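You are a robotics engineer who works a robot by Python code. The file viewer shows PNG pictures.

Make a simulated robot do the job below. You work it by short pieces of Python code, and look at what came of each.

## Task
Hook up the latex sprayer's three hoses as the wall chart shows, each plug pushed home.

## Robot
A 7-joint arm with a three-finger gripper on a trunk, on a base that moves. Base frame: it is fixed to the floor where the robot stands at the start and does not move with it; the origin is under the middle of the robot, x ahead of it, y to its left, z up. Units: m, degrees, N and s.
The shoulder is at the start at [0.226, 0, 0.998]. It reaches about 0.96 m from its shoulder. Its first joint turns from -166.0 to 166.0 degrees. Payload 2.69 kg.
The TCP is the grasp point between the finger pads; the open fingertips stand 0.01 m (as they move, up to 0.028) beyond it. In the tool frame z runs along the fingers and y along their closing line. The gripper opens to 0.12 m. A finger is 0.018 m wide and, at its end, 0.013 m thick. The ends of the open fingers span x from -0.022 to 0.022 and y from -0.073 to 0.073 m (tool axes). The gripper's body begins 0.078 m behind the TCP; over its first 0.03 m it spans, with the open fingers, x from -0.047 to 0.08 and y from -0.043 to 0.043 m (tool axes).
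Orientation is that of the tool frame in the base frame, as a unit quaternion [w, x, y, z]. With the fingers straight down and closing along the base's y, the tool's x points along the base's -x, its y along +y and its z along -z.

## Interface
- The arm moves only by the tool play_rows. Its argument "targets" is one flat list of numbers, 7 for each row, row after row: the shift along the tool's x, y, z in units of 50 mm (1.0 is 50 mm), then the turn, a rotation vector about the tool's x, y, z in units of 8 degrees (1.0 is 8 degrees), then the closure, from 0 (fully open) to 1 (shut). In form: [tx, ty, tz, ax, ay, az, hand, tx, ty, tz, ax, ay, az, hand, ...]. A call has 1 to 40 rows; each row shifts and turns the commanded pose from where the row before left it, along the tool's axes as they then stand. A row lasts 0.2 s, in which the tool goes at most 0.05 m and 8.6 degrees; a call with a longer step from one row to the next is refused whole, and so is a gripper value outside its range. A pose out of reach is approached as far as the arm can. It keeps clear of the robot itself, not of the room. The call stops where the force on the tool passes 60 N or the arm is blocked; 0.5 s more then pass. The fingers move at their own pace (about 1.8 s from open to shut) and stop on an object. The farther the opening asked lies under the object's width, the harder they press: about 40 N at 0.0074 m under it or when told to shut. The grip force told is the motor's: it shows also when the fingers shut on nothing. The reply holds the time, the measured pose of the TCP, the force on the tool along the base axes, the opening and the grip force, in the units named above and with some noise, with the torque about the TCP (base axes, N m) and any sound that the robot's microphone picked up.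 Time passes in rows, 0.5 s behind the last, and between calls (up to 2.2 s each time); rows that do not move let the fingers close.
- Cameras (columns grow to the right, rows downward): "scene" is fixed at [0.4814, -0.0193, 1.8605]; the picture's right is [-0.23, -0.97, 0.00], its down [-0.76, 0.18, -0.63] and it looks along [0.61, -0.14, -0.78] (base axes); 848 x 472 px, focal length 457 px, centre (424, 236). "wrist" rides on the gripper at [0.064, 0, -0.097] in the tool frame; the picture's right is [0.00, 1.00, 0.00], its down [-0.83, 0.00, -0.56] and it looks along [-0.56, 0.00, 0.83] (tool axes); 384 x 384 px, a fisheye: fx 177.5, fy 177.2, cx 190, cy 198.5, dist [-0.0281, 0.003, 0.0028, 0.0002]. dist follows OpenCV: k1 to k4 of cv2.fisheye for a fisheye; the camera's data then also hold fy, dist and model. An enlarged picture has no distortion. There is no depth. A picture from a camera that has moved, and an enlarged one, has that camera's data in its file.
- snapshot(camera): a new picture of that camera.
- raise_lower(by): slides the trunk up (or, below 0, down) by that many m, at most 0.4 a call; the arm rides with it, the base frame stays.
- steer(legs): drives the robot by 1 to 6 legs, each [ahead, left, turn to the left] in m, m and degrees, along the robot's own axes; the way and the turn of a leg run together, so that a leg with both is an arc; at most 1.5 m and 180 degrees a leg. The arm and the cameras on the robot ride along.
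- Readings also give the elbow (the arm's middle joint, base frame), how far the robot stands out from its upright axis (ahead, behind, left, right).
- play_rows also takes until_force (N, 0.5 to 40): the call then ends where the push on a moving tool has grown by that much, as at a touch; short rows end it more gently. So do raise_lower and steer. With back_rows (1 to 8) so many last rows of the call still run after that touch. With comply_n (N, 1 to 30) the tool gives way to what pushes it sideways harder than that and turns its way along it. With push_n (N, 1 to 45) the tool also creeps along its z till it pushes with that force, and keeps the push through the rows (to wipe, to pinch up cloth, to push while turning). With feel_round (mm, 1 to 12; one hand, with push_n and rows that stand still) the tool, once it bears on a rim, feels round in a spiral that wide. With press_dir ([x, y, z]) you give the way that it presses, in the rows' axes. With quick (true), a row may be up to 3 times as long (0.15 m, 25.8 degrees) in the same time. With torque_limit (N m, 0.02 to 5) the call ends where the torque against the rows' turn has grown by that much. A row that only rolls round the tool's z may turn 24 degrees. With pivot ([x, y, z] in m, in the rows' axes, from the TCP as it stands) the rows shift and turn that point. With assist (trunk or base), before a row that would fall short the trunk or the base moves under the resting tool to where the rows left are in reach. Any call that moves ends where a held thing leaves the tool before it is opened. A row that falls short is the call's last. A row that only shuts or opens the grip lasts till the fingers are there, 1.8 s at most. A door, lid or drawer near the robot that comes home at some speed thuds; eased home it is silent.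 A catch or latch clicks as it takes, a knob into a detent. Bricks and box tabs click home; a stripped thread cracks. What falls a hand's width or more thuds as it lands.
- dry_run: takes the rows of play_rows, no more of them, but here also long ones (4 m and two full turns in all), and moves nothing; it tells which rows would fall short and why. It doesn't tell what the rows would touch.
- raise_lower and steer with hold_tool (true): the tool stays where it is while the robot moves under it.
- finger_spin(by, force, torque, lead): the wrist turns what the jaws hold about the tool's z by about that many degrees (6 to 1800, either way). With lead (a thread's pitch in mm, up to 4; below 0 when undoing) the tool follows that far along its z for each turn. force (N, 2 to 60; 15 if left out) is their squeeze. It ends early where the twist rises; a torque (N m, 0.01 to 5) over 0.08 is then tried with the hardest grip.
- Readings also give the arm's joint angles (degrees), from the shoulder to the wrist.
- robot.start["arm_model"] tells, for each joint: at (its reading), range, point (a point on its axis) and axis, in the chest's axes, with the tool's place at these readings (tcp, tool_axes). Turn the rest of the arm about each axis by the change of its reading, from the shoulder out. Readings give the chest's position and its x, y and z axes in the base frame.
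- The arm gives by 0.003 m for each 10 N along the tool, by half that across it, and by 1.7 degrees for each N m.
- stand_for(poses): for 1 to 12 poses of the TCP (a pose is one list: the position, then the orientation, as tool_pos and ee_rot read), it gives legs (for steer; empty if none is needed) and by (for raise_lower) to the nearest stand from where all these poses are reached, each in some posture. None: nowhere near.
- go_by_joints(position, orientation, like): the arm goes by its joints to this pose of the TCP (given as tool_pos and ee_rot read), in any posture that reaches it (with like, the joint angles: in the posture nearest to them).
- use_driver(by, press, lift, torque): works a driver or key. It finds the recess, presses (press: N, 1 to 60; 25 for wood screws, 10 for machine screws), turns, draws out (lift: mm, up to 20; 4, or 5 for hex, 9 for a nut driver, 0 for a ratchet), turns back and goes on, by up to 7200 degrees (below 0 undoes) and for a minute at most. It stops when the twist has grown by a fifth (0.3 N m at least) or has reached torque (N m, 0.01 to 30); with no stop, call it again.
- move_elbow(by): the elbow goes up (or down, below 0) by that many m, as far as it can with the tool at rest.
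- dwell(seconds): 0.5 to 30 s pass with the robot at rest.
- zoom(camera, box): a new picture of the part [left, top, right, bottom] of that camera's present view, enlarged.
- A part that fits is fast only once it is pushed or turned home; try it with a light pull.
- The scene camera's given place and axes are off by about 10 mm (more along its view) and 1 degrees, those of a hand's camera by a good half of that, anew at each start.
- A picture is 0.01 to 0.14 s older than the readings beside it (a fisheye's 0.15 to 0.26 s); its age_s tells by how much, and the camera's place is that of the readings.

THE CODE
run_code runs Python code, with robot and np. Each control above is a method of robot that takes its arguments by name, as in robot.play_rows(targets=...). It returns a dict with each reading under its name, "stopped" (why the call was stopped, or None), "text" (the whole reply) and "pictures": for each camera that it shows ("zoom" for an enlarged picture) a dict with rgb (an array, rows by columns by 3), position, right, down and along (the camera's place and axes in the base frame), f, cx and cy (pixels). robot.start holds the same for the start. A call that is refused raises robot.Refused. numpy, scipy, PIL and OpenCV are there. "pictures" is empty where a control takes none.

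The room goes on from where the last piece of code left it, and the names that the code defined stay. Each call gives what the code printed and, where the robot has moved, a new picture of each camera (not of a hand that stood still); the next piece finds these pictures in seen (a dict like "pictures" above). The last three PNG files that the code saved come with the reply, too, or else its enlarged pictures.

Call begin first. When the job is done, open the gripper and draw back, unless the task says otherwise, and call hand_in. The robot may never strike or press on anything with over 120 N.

Request:
begin()

```text
The code runs in /workdir/runs/start0.
clock: 0.0
tool_pos: [0.5526, -0.0634, 1.0006]
ee_rot: [0.0, 0.0, 1.0, -0.001]
force: [-0.4, 0.0, 0.5]
torque: [0.01, -0.03, 0.02]
gripper_width: 0.12
grasp_force: 0.0
joint angles: [-57.0, 109.5, 59.4, 122.4, 56.4, 103.0, 105.3]
elbow: [0.4337, 0.2624, 1.1372]
trunk travel left (down, up): [-0.575, 0.038]
robot x, y, heading: [-0.0012, -0.004, 0.0]
stands out: [0.599, 0.306, 0.327, 0.306]
chest position: [0.1267, 0.0004, 0.9983]
chest axes: [[1.0, 0.0, 0.0], [0.0, 1.0, 0.0], [0.0, 0.0, 1.0]]
at 0 s; pictures: scene, wrist
```

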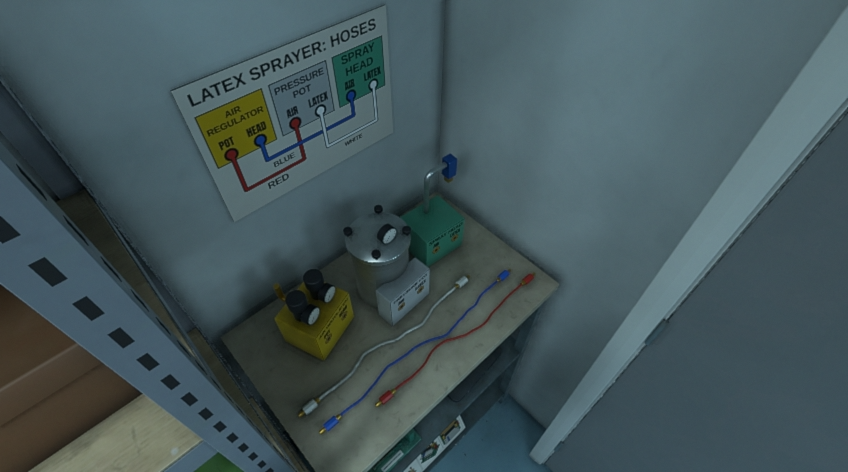

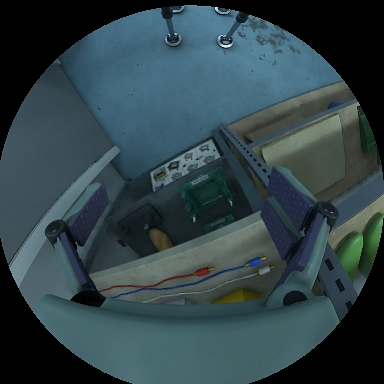

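```python
import pprint
for k,v in robot.start.items():
    if k!='pictures': print(k, v)
for k,v in robot.start['pictures'].items():
    print(k,{a:b for a,b in v.items() if a!='rgb'})
r=robot.zoom(camera='scene',box=[160,0,410,230])
r=robot.zoom(camera='scene',box=[260,230,480,370])
r=robot.zoom(camera='scene',box=[280,240,560,450])
```

```text
stopped None
text clock: 0.0
tool_pos: [0.5526, -0.0634, 1.0006]
ee_rot: [0.0, 0.0, 1.0, -0.001]
force: [-0.4, 0.0, 0.5]
torque: [0.01, -0.03, 0.02]
gripper_width: 0.12
grasp_force: 0.0
joint angles: [-57.0, 109.5, 59.4, 122.4, 56.4, 103.0, 105.3]
elbow: [0.4337, 0.2624, 1.1372]
trunk travel left (down, up): [-0.575, 0.038]
robot x, y, heading: [-0.0012, -0.004, 0.0]
stands out: [0.599, 0.306, 0.327, 0.306]
chest position: [0.1267, 0.0004, 0.9983]
chest axes: [[1.0, 0.0, 0.0], [0.0, 1.0, 0.0], [0.0, 0.0, 1.0]]
clock 0.0
tool_pos [0.5526, -0.0634, 1.0006]
ee_rot [0.0, 0.0, 1.0, -0.001]
force [-0.4, 0.0, 0.5]
torque [0.01, -0.03, 0.02]
gripper_width 0.12
grasp_force 0.0
joint angles [-57.0, 109.5, 59.4, 122.4, 56.4, 103.0, 105.3]
elbow [0.4337, 0.2624, 1.1372]
trunk travel left (down, up) [-0.575, 0.038]
robot x, y, heading [-0.0012, -0.004, 0.0]
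stands out [0.599, 0.306, 0.327, 0.306]
chest position [0.1267, 0.0004, 0.9983]
chest axes [[1.0, 0.0, 0.0], [0.0, 1.0, 0.0], [0.0, 0.0, 1.0]]
arm_model {'at': [-57.0, 109.51, 59.44, 122.42, 56.42, 103.03, 105.26], 'range': [[-164.0, 164.0], [-66.0, 124.0], [-147.0, 147.0], [2.0, 147.0], [-164.0, 164.0], [-115.0, 115.0], [-172.0, 172.0]], 'point': [[0.1, 0.0, 0.1], [0.1, 0.0, 0.0], [0.1554, 0.0854, 0.0361], [0.307, 0.263, 0.1372], [0.3637, 0.1667, 0.1822], [0.4265, -0.0634, 0.2374], [0.4265, -0.0634, 0.1674]], 'axis': [[0.0, 0.0, -1.0], [0.8387, -0.5446, 0.0], [0.5133, 0.7905, 0.334], [0.5831, -0.0357, -0.8116], [0.2563, -0.9399, 0.2255], [0.9648, 0.2631, 0.0], [0.0, 0.0, -1.0]], 'slides': [False, False, False, False, False, False, False], 'tcp': [0.4265, -0.0634, 0.002], 'tool_axes': [[-1.0, 0.0001, 0.0], [0.0001, 1.0, 0.0], [0.0, 0.0, -1.0]]}
scene {'position': array([ 0.4814, -0.0193,  1.8605]), 'right': array([-0.2293, -0.9734,  0.    ]), 'down': array([-0.7576,  0.1785, -0.6279]), 'along': array([ 0.6111, -0.144 , -0.7783]), 'f': 456.9, 'cx': 424.0, 'cy': 236.0, 'age_s': 0.078}
wrist {'position': array([ 0.4885, -0.0644,  1.0964]), 'right': array([-0.0037,  1.    ,  0.0011]), 'down': array([0.8309, 0.0024, 0.5564]), 'along': array([ 0.5564,  0.003 , -0.8309]), 'f': 177.5, 'cx': 190.0, 'cy': 198.5, 'fy': 177.2, 'dist': array([-0.0281,  0.003 ,  0.0028,  0.0002]), 'model': 'fisheye', 'age_s': 0.22}
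at 0 s; pictures: 002_zoom.png, 003_zoom.png, 004_zoom.png
```

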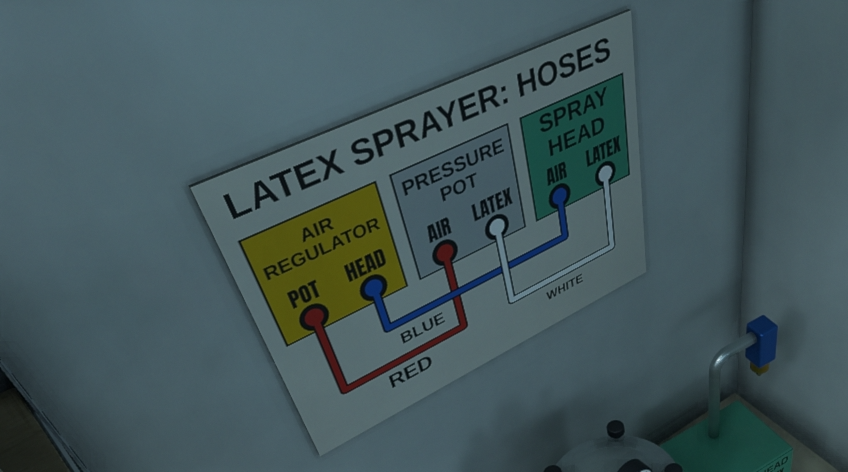

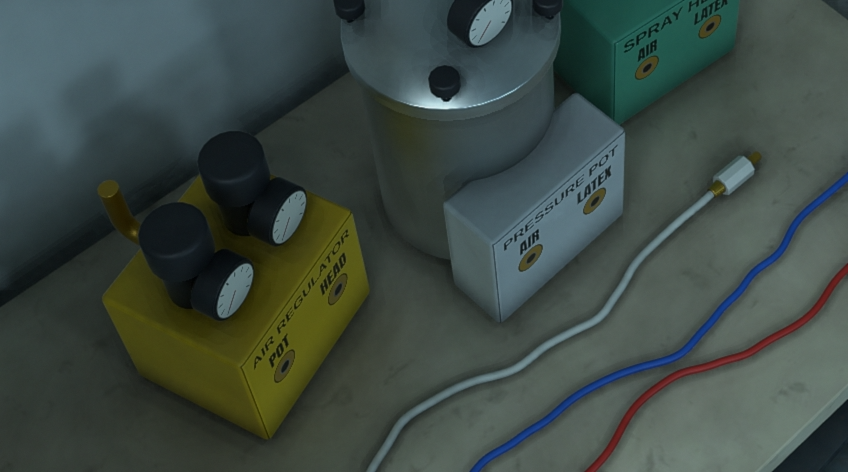

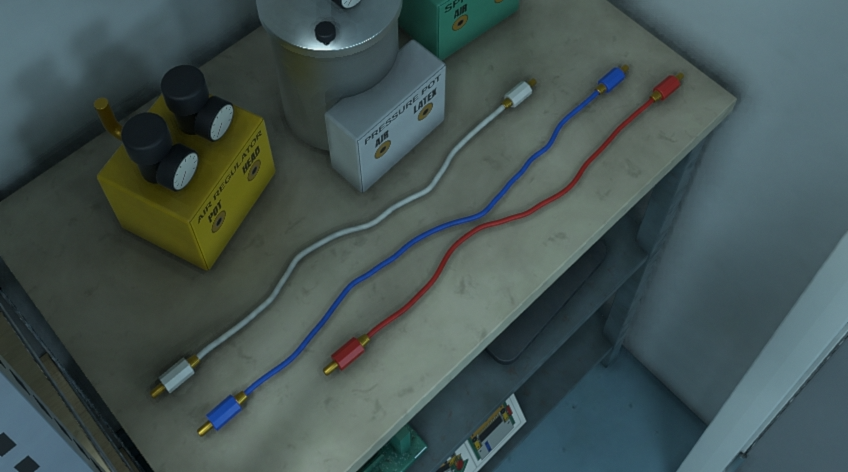

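```python
import numpy as np, cv2
from PIL import Image
from scipy.spatial.transform import Rotation as Rot
np.set_printoptions(precision=4,suppress=True)
def ray(p,u,v):
    if p.get('model')=='fisheye':
        K=np.array([[p['f'],0,p['cx']],[0,p['fy'],p['cy']],[0,0,1.]])
        xd=(u-p['cx'])/p['f']; yd=(v-p['cy'])/p['fy']
        td=np.hypot(xd,yd); k=p['dist']; t=td
        for i in range(20):
            f=t*(1+k[0]*t**2+k[1]*t**4+k[2]*t**6+k[3]*t**8)-td
            df=1+3*k[0]*t**2+5*k[1]*t**4+7*k[2]*t**6+9*k[3]*t**8
            t-=f/df
        s=np.sin(t)/td if td>1e-9 else 1
        d=np.array(p['right'])*xd*s+np.array(p['down'])*yd*s+np.array(p['along'])*np.cos(t)
    else:
        d=np.array(p['right'])*(u-p['cx'])/p['f']+np.array(p['down'])*(v-p['cy'])/p.get('fy',p['f'])+np.array(p['along'])
    return np.array(p['position'],float),d/np.linalg.norm(d)
def proj(p,X):
    d=np.array(X)-p['position']; x,y,z=d@p['right'],d@p['down'],d@p['along']
    if p.get('model')=='fisheye':
        r=np.hypot(x,y); t=np.arctan2(r,z); k=p['dist']
        td=t*(1+k[0]*t**2+k[1]*t**4+k[2]*t**6+k[3]*t**8)
        return np.array([p['cx']+p['f']*td*x/r,p['cy']+p['fy']*td*y/r])
    return np.array([p['cx']+p['f']*x/z,p['cy']+p.get('fy',p['f'])*y/z])
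def tri(rays):
    A=np.zeros((3,3));b=np.zeros(3)
    for o,d in rays:
        M=np.eye(3)-np.outer(d,d);A+=M;b+=M@o
    X=np.linalg.solve(A,b)
    return X,[float(np.linalg.norm(np.cross(X-o,d))) for o,d in rays]
def onz(p,u,v,z):
    o,d=ray(p,u,v); return o+d*(z-o[2])/d[2]
S0=robot.start['pictures']['scene'];W0=robot.start['pictures']['wrist']
for n,s,w in [('red',(385,398),(202,272)),('blue',(330,424),(254,262)),('white',(309,407),(264,270))]:
    print(n,tri([ray(S0,*s),ray(W0,*w)]))
r1=robot.zoom(camera='scene',box=[285,375,415,445])
r2=robot.zoom(camera='scene',box=[435,250,565,320])
r3=robot.zoom(camera='wrist',box=[130,200,310,320])
```

```text
red (array([ 0.8394, -0.0262,  0.8738]), [0.00925143538914172, 0.00925143538914172])
blue (array([0.8183, 0.0964, 0.8656]), [0.0097330029860775, 0.009733002986077566])
white (array([0.8647, 0.1382, 0.8634]), [0.008714420611561989, 0.008714420611561777])
at 0 s; pictures: 005_zoom.png, 006_zoom.png, 007_zoom.png
```

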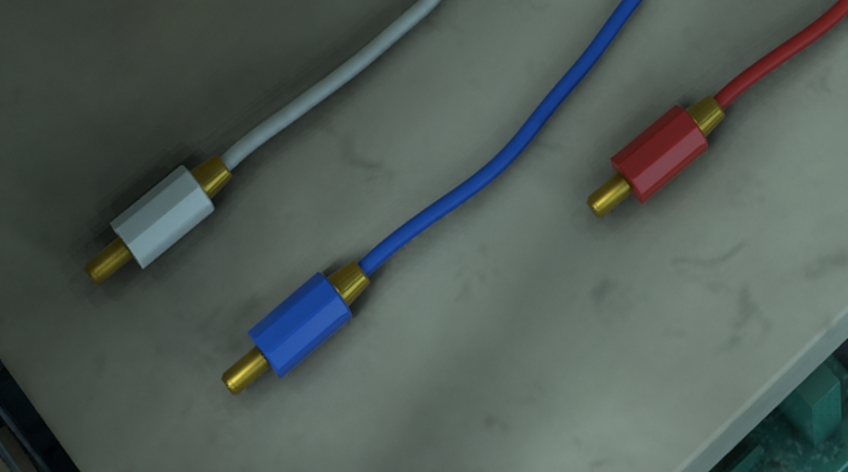

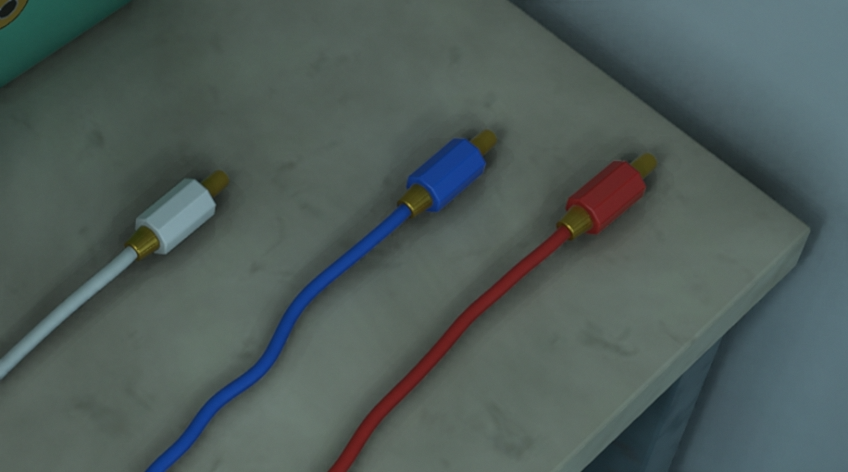

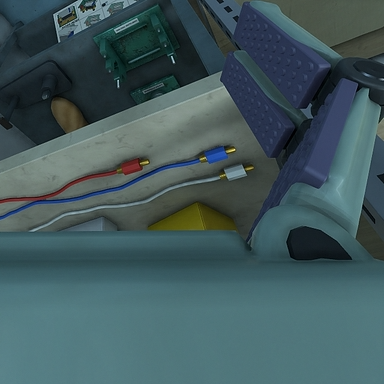

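```python
zb=0.855
for n,uv in dict(corner_fr=(559,283),corner_br=(443,195),corner_bl=(220,337),edge_f=(372,470),yel_fl=(323,360),yel_fr=(354,316),pot_fl=(393,325),pot_fr=(429,293),gr_fl=(427,267),gr_fr=(463,244)).items():
    print(n,onz(S0,*uv,zb))
for n,uv in dict(wL=(309,407),bL=(330,424),rL=(385,398),wR=(462,282),bR=(503,276),rR=(528,279)).items():
    print(n,onz(S0,*uv,zb+.01))
def topview(p,z,xr=(0.4,1.5),yr=(-0.8,0.6),res=0.0015):
    xs=np.arange(xr[1],xr[0],-res); ys=np.arange(yr[1],yr[0],-res)
    X,Y=np.meshgrid(xs,ys,indexing='ij')
    d=np.stack([X,Y,np.full_like(X,z)],-1)-p['position']
    x,y,zz=d@p['right'],d@p['down'],d@p['along']
    u=p['cx']+p['f']*x/zz; v=p['cy']+p['f']*y/zz
    im=cv2.remap(np.ascontiguousarray(p['rgb']),u.astype(np.float32),v.astype(np.float32),cv2.INTER_CUBIC)
    im=np.clip(im*1.5,0,255).astype(np.uint8)
    for gx in np.arange(np.ceil(xr[0]*10)/10,xr[1],0.1):
        r=int((xr[1]-gx)/res); cv2.line(im,(0,r),(im.shape[1],r),(255,255,0),1); cv2.putText(im,'%.1f'%gx,(0,r-2),0,0.45,(255,255,0))
    for gy in np.arange(np.ceil(yr[0]*10)/10,yr[1],0.1):
        c=int((yr[1]-gy)/res); cv2.line(im,(c,0),(c,im.shape[0]),(255,255,0),1); cv2.putText(im,'%.1f'%gy,(c+2,12),0,0.45,(255,255,0))
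    return im
Image.fromarray(topview(S0,zb)).save('top.png')
```

```text
corner_fr [ 1.0366 -0.5123  0.855 ]
corner_br [ 1.4139 -0.2985  0.855 ]
corner_bl [1.08   0.3426 0.855 ]
edge_f [0.7092 0.0339 0.855 ]
yel_fl [0.9649 0.1075 0.855 ]
yel_fr [1.0628 0.0219 0.855 ]
pot_fl [ 1.0163 -0.0675  0.855 ]
pot_fr [ 1.0848 -0.1747  0.855 ]
gr_fl [ 1.1651 -0.1887  0.855 ]
gr_fr [ 1.2181 -0.3046  0.855 ]
wL [0.8599 0.1456 0.865 ]
bL [0.8142 0.1053 0.865 ]
rL [ 0.8415 -0.0169  0.865 ]
wR [ 1.0915 -0.2642  0.865 ]
bR [ 1.0849 -0.3737  0.865 ]
rR [ 1.0611 -0.4339  0.865 ]
at 0 s; pictures: top.png
```

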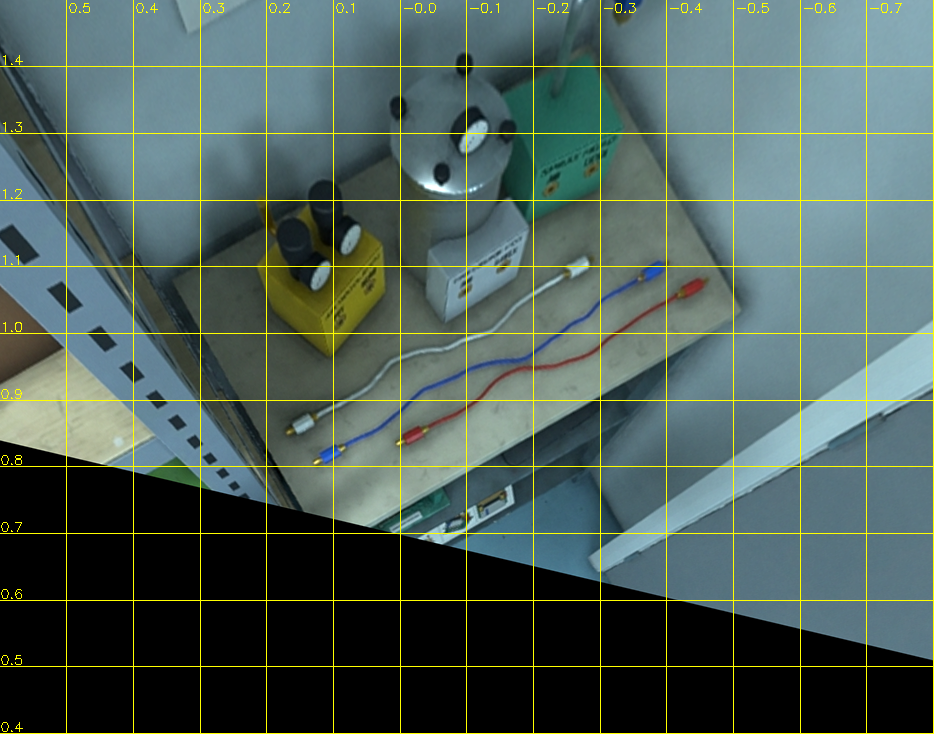

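```python
th=np.radians(30.5); D=np.array([np.cos(th),np.sin(th),0]); L=np.array([-np.sin(th),np.cos(th),0]); Z=np.array([0,0,1.])
def dl(X): X=np.array(X); return np.array([X@D,X@L,X[2]])
def xyz(d,l,z): return d*D+l*L+z*Z
for n,uv in dict(trim1=(531,455),trim2=(541,464),wallbase=(510,397),doorbase=(550,471)).items():
    print(n,dl(onz(S0,*uv,0)))
for n,uv in dict(trim=(118,148),wallb=(60,62),wallb2=(90,110),benchleg=(125,180),rackleg=(219,128),rack2=(270,105),rack3=(335,82),c1=(173,40),c2=(226,41)).items():
    print(n,dl(onz(W0,*uv,0)), onz(W0,*uv,0))
Image.fromarray(W0['rgb']).resize((1152,1152),Image.LANCZOS).save('w.png')
print(robot.stand_for(poses=[[1.1,-0.2,0.92,0,0,1,0]]))
```

```text
trim1 [ 0.443  -0.8563  0.    ]
trim2 [ 0.3979 -0.8585  0.    ]
wallbase [ 0.638  -0.9692  0.    ]
doorbase [ 0.3604 -0.8633  0.    ]
trim [ 0.4222 -0.885   0.    ] [ 0.813  -0.5482  0.    ]
wallb [-0.4172 -0.8751  0.    ] [ 0.0847 -0.9657  0.    ]
wallb2 [ 0.0767 -0.8882  0.    ] [ 0.5169 -0.7264  0.    ]
benchleg [ 0.6423 -1.0004  0.    ] [ 1.0611 -0.536   0.    ]
rackleg [ 0.6584 -0.2514  0.    ] [0.6949 0.1175 0.    ]
rack2 [0.6616 0.1262 0.    ] [0.5061 0.4445 0.    ]
rack3 [0.6683 0.7735 0.    ] [0.1832 1.0057 0.    ]
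c1 [ 0.0205 -0.2008  0.    ] [ 0.1196 -0.1627  0.    ]
c2 [0.1724 0.0674 0.    ] [0.1144 0.1455 0.    ]
{'stopped': None, 'text': 'legs: [[0.375, -0.075, 0.0]]\nby: 0.0', 'legs': [[0.375, -0.075, 0.0]], 'by': 0.0, 'pictures': {}}
at 0 s; pictures: scene, wrist, w.png
```

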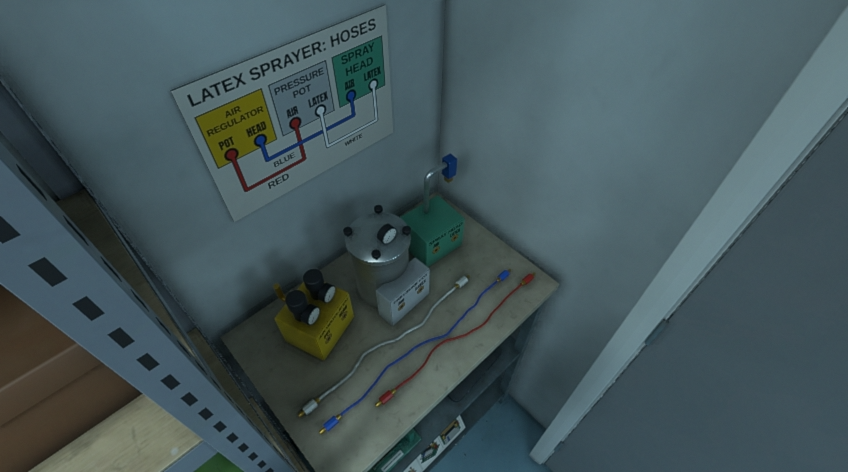

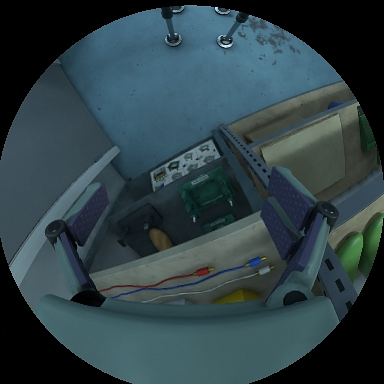

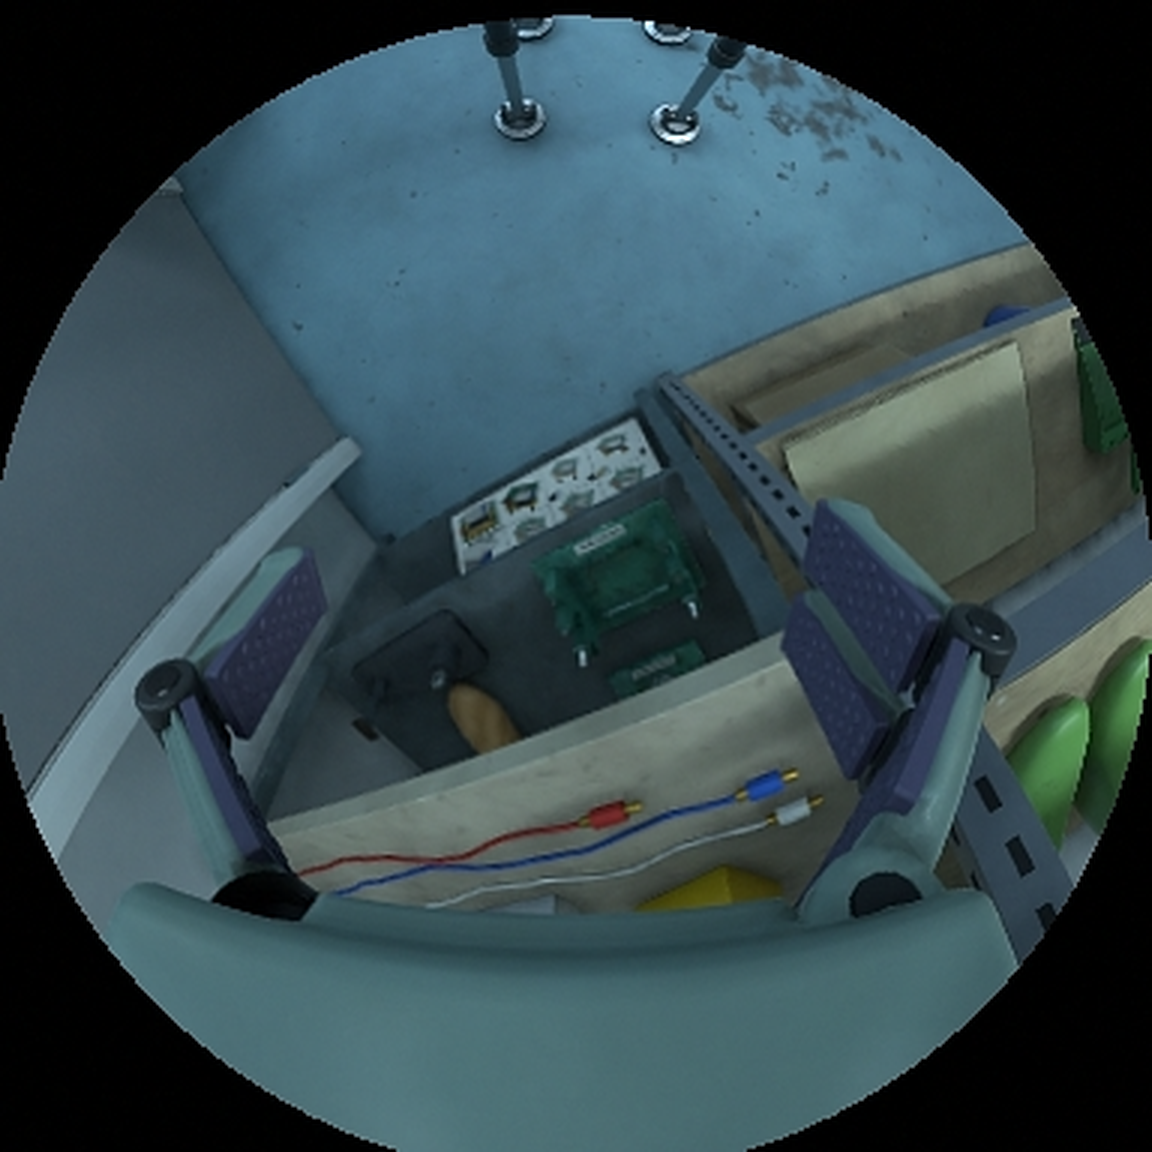

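```python
AM=robot.start['arm_model']
Q0=np.array(AM['at']);PT=np.array(AM['point']);AX=np.array(AM['axis']);AX/=np.linalg.norm(AX,axis=1)[:,None];RNG=np.array(AM['range'])
def fk(q,chest_p,chest_R):
    R=np.eye(3);t=np.zeros(3);pts=[];axs=[]
    for i in range(7):
        pts.append(R@PT[i]+t);axs.append(R@AX[i])
        Ri=Rot.from_rotvec(AX[i]*np.radians(q[i]-Q0[i])).as_matrix()
        t=t+R@(PT[i]-Ri@PT[i]);R=R@Ri
    p=R@np.array(AM['tcp'])+t;Rt=R@np.array(AM['tool_axes']).T
    return chest_p+chest_R@p,chest_R@Rt,np.array([chest_p+chest_R@x for x in pts])
print(fk(np.zeros(7),np.zeros(3),np.eye(3)))
from scipy.optimize import least_squares
def ik(p,R,cp,cR,q0,w=1e-4):
    def f(q):
        a,b,_=fk(q,cp,cR)
        return np.r_[a-p,0.2*Rot.from_matrix(b@R.T).as_rotvec(),w*np.radians(q-q0)]
    s=least_squares(f,np.clip(q0,RNG[:,0]+1,RNG[:,1]-1),bounds=(RNG[:,0],RNG[:,1]),x_scale=50)
    return s.x,np.linalg.norm(s.fun[:6])
def toolR(yaw,tilt):
    # yaw: base-frame heading (deg) of the way the fingers lean to; camera behind
    a=np.radians(yaw);t=np.radians(tilt);f=np.array([np.cos(a),np.sin(a),0]);l=np.array([-np.sin(a),np.cos(a),0])
    z=f*np.sin(t)-Z*np.cos(t);x=np.cross(l,z)
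    return np.stack([x,l,z],1)
def chest(d,l,h,z=1.03):
    R=Rot.from_euler('z',h,degrees=True).as_matrix();return xyz(d,l,z)+R@np.array([0.128,0,0]),R
poses=dict(wL=((0.814,-0.313,.885),120),bL=((.754,-.325,.885),120),rL=((.715,-.444,.885),120),wR=((.804,-.784,.885),-60),bR=((.742,-.875,.885),-60),rR=((.691,-.914,.885),-60),
 s1=((.87,-.43,.93),49),s2=((.89,-.5,.93),49),s3=((.82,-.61,.93),33),s4=((.82,-.67,.93),33),s5=((.88,-.79,.93),25),s6=((.87,-.85,.93),25))
for st in [(0.05,-0.48,20),(0.12,-0.48,20)]:
    cp,cR=chest(*st);print(st)
    for n,(p,y) in poses.items():
        q,e=ik(xyz(*p),toolR(y,15),cp,cR,Q0,1e-3)
        print(n,np.round(q),round(e,4),dl(fk(q,cp,cR)[2][3]))
```

```text
(array([ 0.1002,  0.    , -0.9554]), array([[-1.    , -0.0002,  0.0001],
       [-0.0002,  1.    ,  0.    ],
       [-0.0001,  0.    , -1.    ]]), array([[ 0.1   ,  0.    ,  0.1   ],
       [ 0.1   ,  0.    ,  0.    ],
       [ 0.1   ,  0.    , -0.108 ],
       [ 0.1354,  0.    , -0.36  ],
       [ 0.1001,  0.0001, -0.4752],
       [ 0.1001,  0.    , -0.72  ],
       [ 0.1002,  0.    , -0.79  ]]))
(0.05, -0.48, 20)
wL [-71. 103.  92.  88.  90.  96.  63.] 0.0 [ 0.4793 -0.2353  1.1127]
bL [-79. 105.  90. 103.  88.  96.  57.] 0.0 [ 0.4367 -0.2115  1.1213]
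rL [-72. 108.  89. 115.  82.  95.  38.] 0.0 [ 0.4704 -0.2397  1.1436]
wR [-37. 105.  91. 105.  90.  69. 172.] 0.0838 [ 0.6016 -0.3975  1.1208]
bR [-26.  97.  85. 101.  90.  78. 172.] 0.0523 [ 0.6278 -0.4626  1.0784]
rR [-20.  94.  81. 100.  90.  83. 172.] 0.0304 [ 0.6339 -0.4966  1.0584]
s1 [-65. 103.  84.  90.  90.  88. 124.] 0.0 [ 0.5083 -0.2584  1.1121]
s2 [-55. 103.  85.  87.  90.  88. 119.] 0.0 [ 0.5472 -0.3004  1.1161]
s3 [-52. 103.  82. 102.  89.  88. 116.] 0.0 [ 0.5575 -0.3148  1.1184]
s4 [-44. 104.  84.  98.  89.  89. 112.] 0.0 [ 0.5834 -0.3584  1.1226]
s5 [-23. 103.  88.  74.  90.  88. 123.] 0.0 [ 0.6239 -0.4829  1.1139]
s6 [-14. 103.  89.  68.  91.  88. 121.] 0.0 [ 0.626  -0.5355  1.113 ]
(0.12, -0.48, 20)
wL [-81. 105.  89. 104.  88.  95.  58.] 0.0 [ 0.4937 -0.205   1.1211]
bL [-89. 105.  87. 116.  87.  95.  52.] 0.0 [ 0.45   -0.1895  1.1269]
rL [-80. 111.  86. 128.  79.  93.  32.] 0.0 [ 0.4964 -0.2203  1.16  ]
wR [-38.  96.  82. 112.  90.  81. 172.] 0.059 [ 0.677  -0.3862  1.0717]
bR [-25.  91.  79. 107.  90.  86. 172.] 0.0246 [ 0.7008 -0.4624  1.043 ]
rR [-19.  88.  77. 107.  90.  88. 172.] 0.0018 [ 0.7054 -0.5017  1.0281]
s1 [-74. 102.  80. 106.  89.  89. 118.] 0.0 [ 0.5331 -0.2239  1.111 ]
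s2 [-64. 104.  82. 103.  89.  89. 111.] 0.0 [ 0.5804 -0.2625  1.119 ]
s3 [-58. 104.  79. 116.  87.  89. 108.] 0.0 [ 0.6045 -0.2876  1.1215]
s4 [-49. 105.  80. 112.  87.  90. 102.] 0.0 [ 0.6368 -0.3334  1.1291]
s5 [-28. 104.  86.  90.  89.  89. 112.] 0.0 [ 0.6864 -0.4495  1.1225]
s6 [-19. 105.  87.  85.  90.  89. 109.] 0.0 [ 0.6934 -0.5033  1.1223]
at 0 s; pictures: none, as the robot has not moved
```

```python
ST=dict(robot.start)
def upd(r):
    global ST
    if 'tool_pos' in r: ST=r
    return r
def q2R(q): return Rot.from_quat([q[1],q[2],q[3],q[0]]).as_matrix()
def R2q(R): x=Rot.from_matrix(R).as_quat(); return [float(x[3]),float(x[0]),float(x[1]),float(x[2])]
def pose(): return np.array(ST['tool_pos'],float),q2R(ST['ee_rot'])
HAND=0.0
def rows_to(p1,R1,hand=None,step=0.025,astep=5,start=None,nmin=1):
    p0,R0=start if start is not None else pose()
    h=HAND if hand is None else hand
    rv=Rot.from_matrix(R0.T@R1).as_rotvec()
    n=int(max(nmin,np.ceil(np.linalg.norm(p1-p0)/step),np.ceil(np.degrees(np.linalg.norm(rv))/astep)))
    out=[];Rp=R0
    for i in range(n):
        out.append(list(Rp.T@(p1-p0)/n/0.05)+list(np.degrees(rv)/n/8)+[h])
        Rp=Rp@Rot.from_rotvec(rv/n).as_matrix()
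    return out
def flat(rows): return [float(x) for r in rows for x in r]
def show(r=None):
    r=r or ST
    p,R=np.array(r['tool_pos']),q2R(r['ee_rot'])
    print('t',r['clock'],'stop',r['stopped'],'| dlz',dl(p),'yaw %.1f'%np.degrees(np.arctan2(-R[0,1],R[1,1])),'zax',R[:,2].round(3),'F',r['force'],'T',r['torque'],'w',r['gripper_width'],r['grasp_force'],'q',r['joint angles'],'elb',dl(r['elbow']).round(3), {k:r[k] for k in r if 'sound' in k or 'heard' in k})
def move(p1,R1=None,hand=None,step=0.025,astep=5,quiet=False,**kw):
    global HAND
    if hand is not None: HAND=hand
    if R1 is None: R1=pose()[1]
    rows=rows_to(np.array(p1,float),R1,None,step,astep)
    while rows:
        r=upd(robot.play_rows(targets=flat(rows[:40]),**kw)); rows=rows[40:]
        if r['stopped']: break
    if not quiet: show()
    return r
r=upd(robot.raise_lower(by=0.035)); show()
r=move([0.55,-0.06,1.08],toolR(0,-40))
print(r['text'])
```

```text
t 1.0 stop None | dlz [ 0.4444 -0.3341  1.0341] yaw -0.0 zax [ 0.    -0.002 -1.   ] F [-0.3, 0.5, 0.2] T [-0.01, 0.02, 0.01] w 0.12 0.0 q [-57.0, 109.5, 59.3, 122.3, 56.3, 103.2, 105.2] elb [0.506 0.006 1.172] {}
t 3.2 stop None | dlz [ 0.4428 -0.332   1.0808] yaw -0.1 zax [-0.638  0.004 -0.77 ] F [0.3, 0.5, -0.1] T [0.02, 0.01, 0.0] w 0.12 0.1 q [-48.0, 122.9, 83.3, 96.8, 23.2, 115.3, 120.4] elb [ 0.494 -0.058  1.23 ] {}
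clock: 3.2
tool_pos: [0.55, -0.0613, 1.0808]
ee_rot: [-0.339, 0.0, 0.941, 0.002]
force: [0.3, 0.5, -0.1]
torque: [0.02, 0.01, 0.0]
gripper_width: 0.12
grasp_force: 0.1
joint angles: [-48.0, 122.9, 83.3, 96.8, 23.2, 115.3, 120.4]
elbow: [0.4546, 0.2008, 1.2305]
joints allow a turn about the tool's z of: [50.0, -290.0]
trunk travel left (down, up): [-0.61, 0.003]
robot x, y, heading: [-0.0012, -0.004, 0.0]
stands out: [0.761, 0.306, 0.306, 0.306]
chest position: [0.1262, 0.0004, 1.0315]
chest axes: [[1.0, 0.0, 0.0], [0.0, 1.0, -0.0001], [0.0, 0.0001, 1.0]]
at 3 s; pictures: scene, wrist
```

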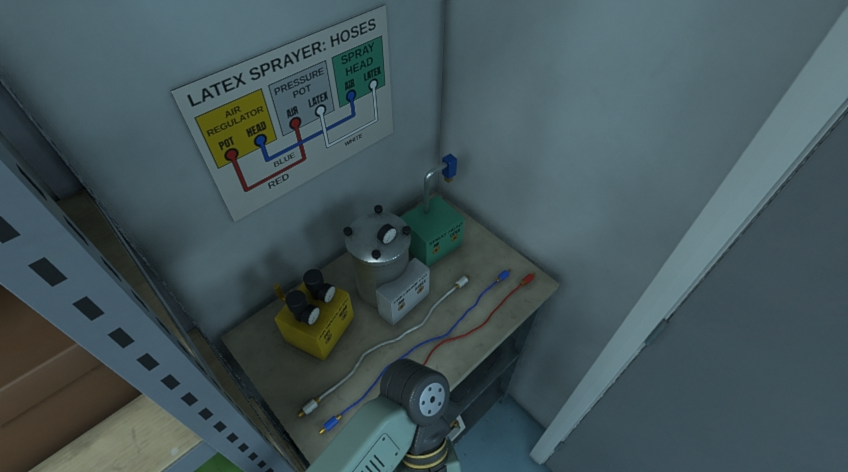

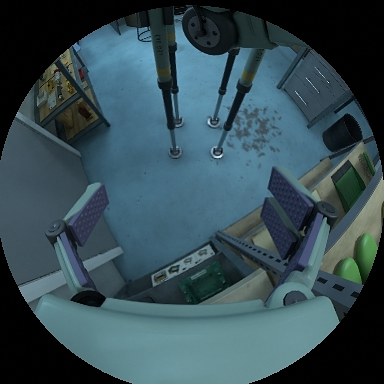

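```python
W1=seen['wrist']
Image.fromarray(W1['rgb']).resize((1152,1152),Image.LANCZOS).save('w.png')
r=move([0.55,-0.06,1.05],toolR(0,0))
def cur_chest(): return np.array(ST['chest position']),np.array(ST['chest axes']).T
cp,cR=chest(0.055,-0.487,-20)
QF=np.array([-57,105,85,100,-90,-90,-70.])
for n,(p,y) in poses.items():
    q,e=ik(xyz(*p),toolR(y,15),cp,cR,QF,1e-3)
    P=fk(q,cp,cR)[2]
    print(n,np.round(q),round(e,4),dl(P[3]),dl(P[5]))
cp,cR=cur_chest()
for y,t in [(0,0),(0,30),(30,60),(-30,30)]:
    print(y,t,ik(np.array([0.55,-0.06,1.05]),toolR(y,t),cp,cR,QF,1e-3))
```

```text
t 5.2 stop None | dlz [ 0.4438 -0.331   1.0511] yaw -0.2 zax [-0.004 -0.006 -1.   ] F [-0.5, -0.8, 0.2] T [-0.02, -0.02, 0.02] w 0.12 0.1 q [-61.0, 115.4, 59.6, 121.1, 52.0, 99.6, 109.7] elb [0.484 0.019 1.199] {}
wL [-101.  100.   94.   50.  -85.  -93.  -88.] 0.0 [ 0.4547 -0.4126  1.0876] [ 0.8135 -0.3739  1.1124]
bL [-113.  102.   93.   72.  -87.  -93.  -98.] 0.0 [ 0.3925 -0.3651  1.1015] [ 0.7535 -0.3859  1.1124]
rL [-115.  105.   92.   94.  -91.  -94. -118.] 0.0 [ 0.3817 -0.3634  1.1202] [ 0.7145 -0.5049  1.1124]
wR [-82.  89.  77.  75. -97. -92.  45.] 0.0 [ 0.5258 -0.5059  1.0347] [ 0.8045 -0.7231  1.1124]
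bR [-78.  90.  77.  87. -96. -90.  30.] 0.0 [ 0.5355 -0.5278  1.0346] [ 0.7425 -0.8141  1.1124]
rR [-77.  90.  78.  96. -96. -88.  20.] 0.0 [ 0.5382 -0.5346  1.0356] [ 0.6915 -0.8531  1.1124]
s1 [-100.  100.   85.   59.  -89.  -86.  -29.] 0.0 [ 0.4573 -0.4172  1.0956] [ 0.8122 -0.4493  1.1574]
s2 [-93. 101.  86.  59. -88. -86. -35.] 0.0 [ 0.4826 -0.4477  1.0985] [ 0.8322 -0.5193  1.1574]
s3 [-99. 100.  82.  86. -90. -87. -40.] 0.0 [ 0.4592 -0.4197  1.0972] [ 0.7591 -0.6127  1.1574]
s4 [-94. 101.  83.  86. -90. -88. -47.] 0.0 [ 0.4815 -0.4475  1.1021] [ 0.7591 -0.6727  1.1574]
s5 [-73. 101.  86.  65. -89. -86. -38.] 0.0 [ 0.5399 -0.5615  1.1009] [ 0.8193 -0.7842  1.1574]
s6 [-67. 101.  87.  64. -89. -87. -43.] 0.0 [ 0.5486 -0.5994  1.1029] [ 0.8093 -0.8442  1.1574]
0 0 (array([ -58.3473,  111.9015,   58.1962,  121.0286, -125.9541, -103.1108,
        -73.2626]), np.float64(3.30939486383278e-06))
0 30 (array([ -64.9582,  109.2758,   46.9478,  140.6223, -105.5908,  -96.1878,
        -83.0291]), np.float64(5.3429208077366424e-06))
30 60 (array([ -47.2047,  124.    ,   60.4396,  147.    ,  -89.9165, -115.    ,
       -129.1374]), np.float64(0.014034522111321066))
-30 30 (array([ -67.3868,   96.345 ,   44.2507,  139.7473, -107.8349,  -92.8546,
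        -48.2427]), np.float64(5.611811187278745e-06))
at 5 s; pictures: scene, wrist, w.png
```

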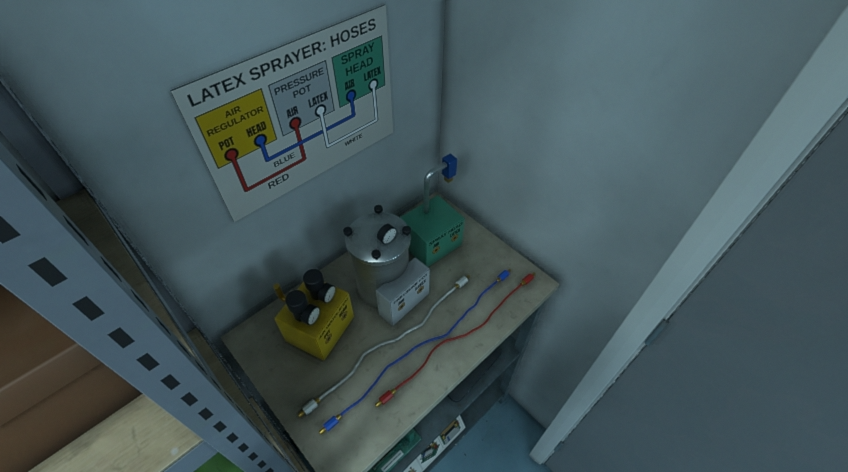

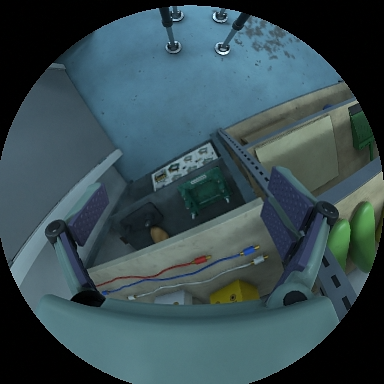

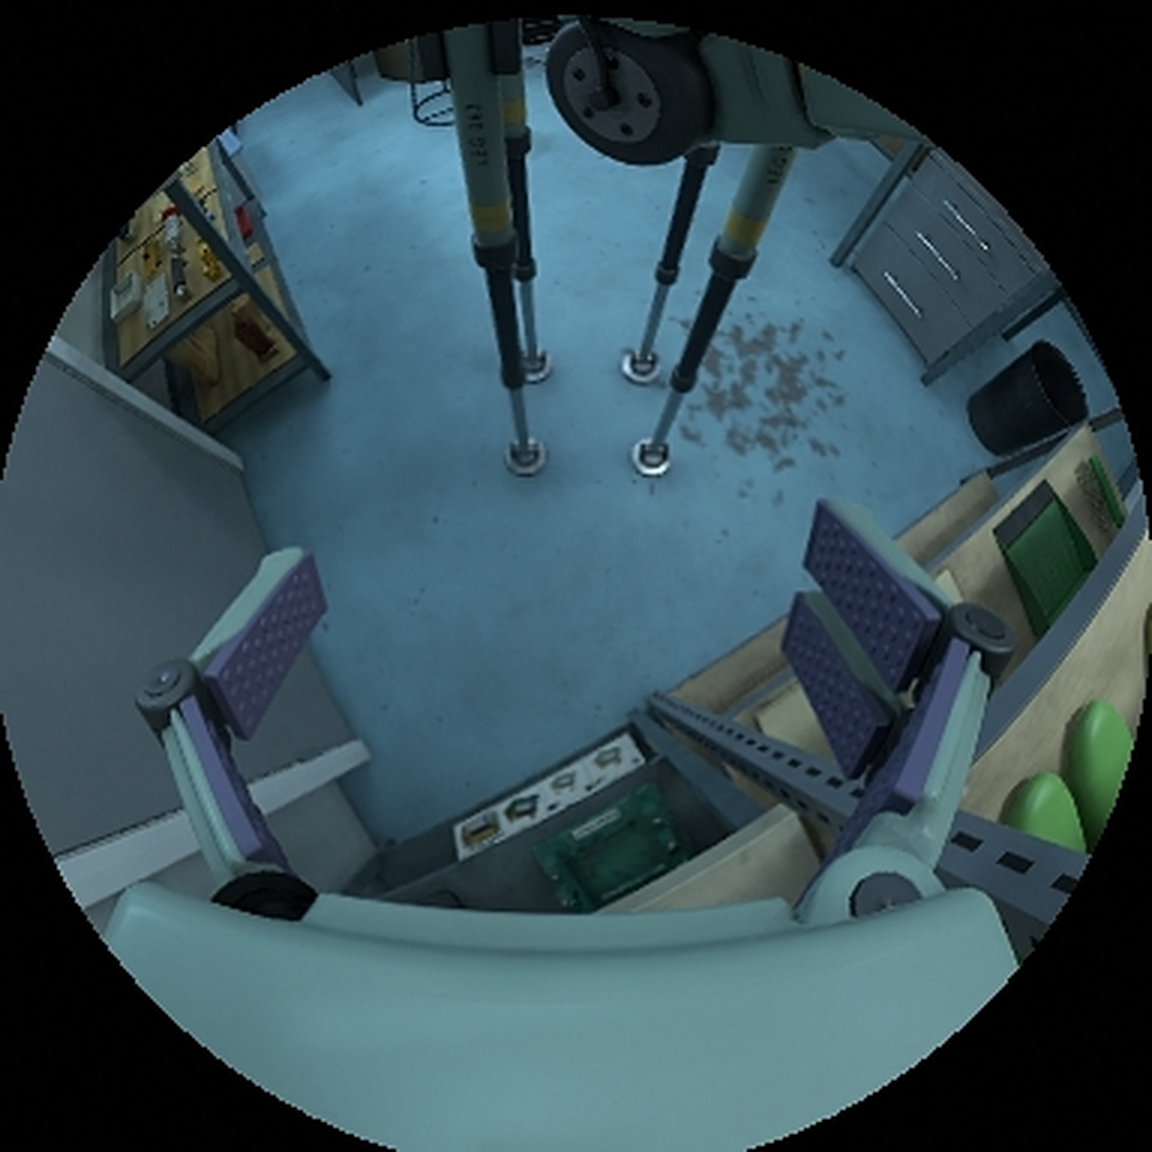

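```python
def goq(q):
    cp,cR=cur_chest();p,R,P=fk(np.array(q,float),cp,cR)
    print('goal',dl(p))
    r=upd(robot.go_by_joints(position=[float(x) for x in p],orientation=R2q(R),like=[float(x) for x in q]));show();return r
qa=list(ST['joint angles'])
for w in [(52,55,110),(52,20,110),(-126,-20,-72),(-126,-60,-72),(-126,-100,-72)]:
    try: r=goq(qa[:4]+list(w))
    except robot.Refused as e: print('refused',e);break
    if r['stopped']: break
```

```text
goal [ 0.4123 -0.4921  1.1179]
t 6.8 stop None | dlz [ 0.4127 -0.493   1.1178] yaw -7.2 zax [ 0.232 -0.664 -0.711] F [-0.3, -0.1, 0.4] T [0.01, 0.04, 0.03] w 0.12 0.0 q [-59.9, 114.0, 59.1, 120.9, 53.7, 56.6, 108.6] elb [0.487 0.019 1.193] {}
goal [ 0.3999 -0.5569  1.2439]
t 8.3 stop None | dlz [ 0.4006 -0.5578  1.2453] yaw -44.3 zax [ 0.326 -0.929 -0.176] F [-0.1, 0.3, 0.8] T [0.0, -0.01, -0.01] w 0.12 0.0 q [-60.2, 114.0, 59.2, 121.1, 54.7, 21.2, 107.9] elb [0.489 0.017 1.196] {}
goal [ 0.4038 -0.5582  1.2456]
t 12.7 stop None | dlz [ 0.4033 -0.5589  1.2449] yaw -43.5 zax [ 0.338 -0.924 -0.177] F [-0.3, -0.5, -0.5] T [0.0, 0.02, -0.01] w 0.12 0.2 q [-59.9, 113.7, 59.0, 120.9, -122.5, -21.7, -74.8] elb [0.491 0.019 1.195] {}
goal [ 0.4225 -0.4792  1.1064]
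t 14.4 stop None | dlz [ 0.4224 -0.4794  1.1067] yaw -4.5 zax [ 0.241 -0.594 -0.768] F [-0.3, 0.3, 0.7] T [0.04, -0.02, -0.04] w 0.12 0.1 q [-57.0, 109.6, 57.0, 120.8, -120.3, -66.0, -76.0] elb [0.505 0.006 1.173] {}
goal [ 0.4516 -0.3299  1.0498]
t 15.8 stop None | dlz [ 0.4513 -0.3299  1.0495] yaw 1.8 zax [ 0.028  0.01  -1.   ] F [-0.4, 0.0, 0.3] T [0.03, 0.0, -0.02] w 0.12 0.0 q [-60.9, 114.8, 59.2, 121.2, -125.7, -100.3, -72.4] elb [0.488 0.016 1.197] {}
at 16 s; pictures: scene, wrist
```

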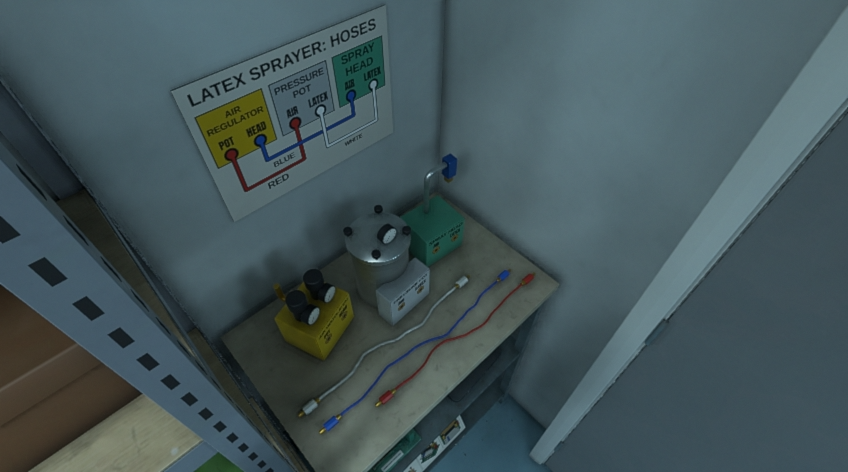

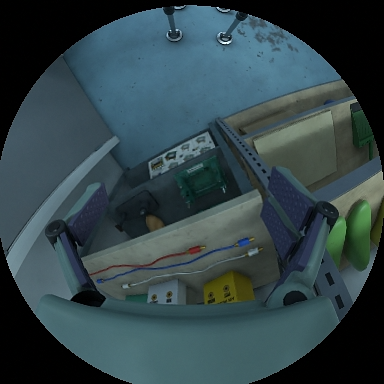

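```python
def drive(d,l,h,**kw):
    x,y,h0=ST['robot x, y, heading'];T=xyz(d,l,0)
    v=Rot.from_euler('z',-h0,degrees=True).apply([T[0]-x,T[1]-y,0])
    legs=[[float(v[0]),float(v[1]),0.0]]
    if abs(h-h0)>0.5: legs.append([0.,0.,float(h-h0)])
    r=upd(robot.steer(legs=legs,**kw));show();b=r['robot x, y, heading'];print('base',dl([b[0],b[1],0]),b[2],r['stands out']);return r
r=drive(0.0,-0.25,0)
r=move(xyz(0.56,-0.56,1.05),toolR(30,10))
r=drive(0.055,-0.47,-15,hold_tool=True)
```

```text
t 18.2 stop None | dlz [ 0.4539 -0.577   1.0505] yaw 1.8 zax [ 0.028  0.012 -1.   ] F [-0.5, 0.6, 0.3] T [0.0, 0.02, -0.02] w 0.12 0.0 q [-60.8, 114.8, 59.4, 121.3, -125.7, -100.3, -72.4] elb [ 0.487 -0.225  1.2  ] {}
base [ 0.0049 -0.2485  0.    ] -0.3 [0.601, 0.306, 0.329, 0.306]
t 19.9 stop None | dlz [ 0.5603 -0.5604  1.0483] yaw 30.0 zax [ 0.147  0.085 -0.986] F [-0.2, 0.2, -0.8] T [0.0, -0.01, -0.02] w 0.12 0.2 q [-64.3, 114.4, 65.0, 113.7, -112.9, -100.2, -86.3] elb [ 0.485 -0.211  1.194] {}
t 27.4 stop None | dlz [ 0.56   -0.5601  1.0485] yaw 30.0 zax [ 0.154  0.087 -0.984] F [1.0, 0.7, 0.4] T [0.0, 0.02, 0.02] w 0.12 0.2 q [-115.4, 93.3, 48.6, 124.7, -109.5, -115.6, -58.8] elb [ 0.362 -0.3    1.082] {}
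base [ 0.0551 -0.471   0.    ] -14.5 [0.479, 0.306, 0.405, 0.306]
at 27 s; pictures: scene, wrist
```

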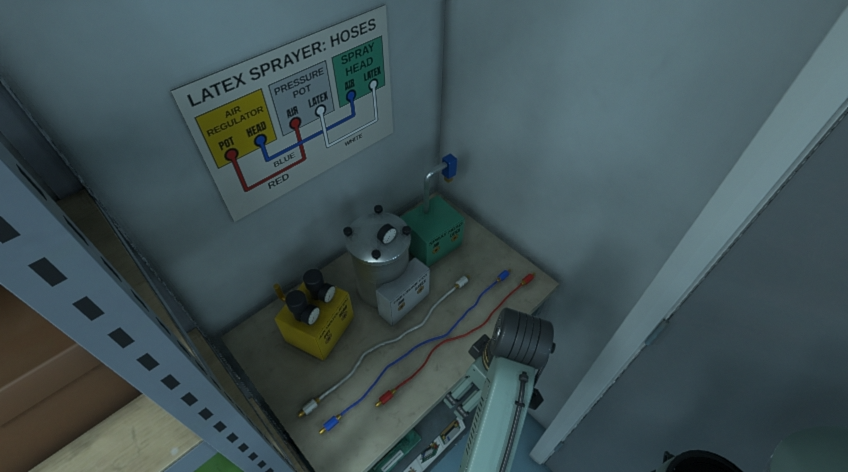

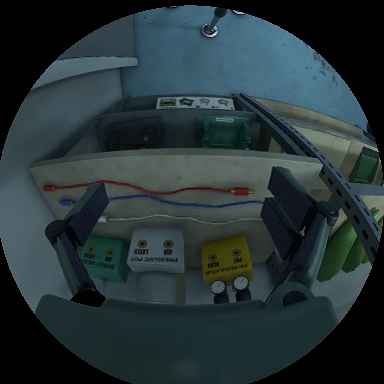

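```python
LOG=[]
def still(n=2):
    return upd(robot.play_rows(targets=flat([[0,0,0,0,0,0,HAND]]*n)))
def snap(cam='wrist'):
    r=upd(robot.snapshot(camera=cam));p=r['pictures'][cam];p['tool']=pose();return p
def zoomat(X,half=32,cam='wrist',base=None):
    b=base if base is not None else snap(cam)
    u,v=proj(b,X)
    hw=half if cam=='wrist' else half*848/472
    r=upd(robot.zoom(camera=cam,box=[float(u-hw),float(v-half),float(u+hw),float(v+half)]))
    p=r['pictures']['zoom'];p['tool']=pose();return p
def sheet(ps,name,scale=2,cols=2,gain=1.4,flip=False):
    ims=[cv2.resize(np.clip((p['rgb'] if isinstance(p,dict) else p)*gain,0,255).astype(np.uint8),None,fx=scale,fy=scale,interpolation=cv2.INTER_CUBIC) for p in ps]
    if flip: ims=[i[::-1,::-1] for i in ims]
    while len(ims)%cols: ims.append(np.zeros_like(ims[0]))
    Image.fromarray(np.vstack([np.hstack(ims[i:i+cols]) for i in range(0,len(ims),cols)])).save(name)
r=move(xyz(0.73,-0.63,0.98),toolR(32,20))
w=snap()
z=zoomat(xyz(0.84,-0.64,0.91),45,base=w)
print({k:v for k,v in z.items() if k!='rgb'}, z['rgb'].shape)
print(robot.snapshot(camera='wrist').keys())
sheet([w,z],'a.png')
```

```text
t 30.2 stop None | dlz [ 0.7301 -0.629   0.9813] yaw 31.9 zax [ 0.289  0.179 -0.94 ] F [-0.4, 0.6, 0.9] T [-0.03, -0.02, 0.04] w 0.12 0.1 q [-102.0, 101.1, 72.4, 110.8, -89.9, -91.5, -57.0] elb [ 0.433 -0.355  1.117] {}
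{'position': array([ 0.8689, -0.2224,  1.0499]), 'right': array([-0.5339,  0.8455, -0.0018]), 'down': array([0.5001, 0.3176, 0.8056]), 'along': array([ 0.6817,  0.4293, -0.5924]), 'f': 711.8, 'cx': 234.8, 'cy': 165.8, 'age_s': 0.237, 'tool': (array([ 0.9483, -0.1714,  0.9813]), array([[-0.798 , -0.5289,  0.2889],
       [-0.4977,  0.8487,  0.179 ],
       [-0.3399, -0.001 , -0.9405]]))} (384, 384, 3)
dict_keys(['stopped', 'text', 'taken', 'pictures'])
at 30 s; pictures: scene, wrist, a.png
```

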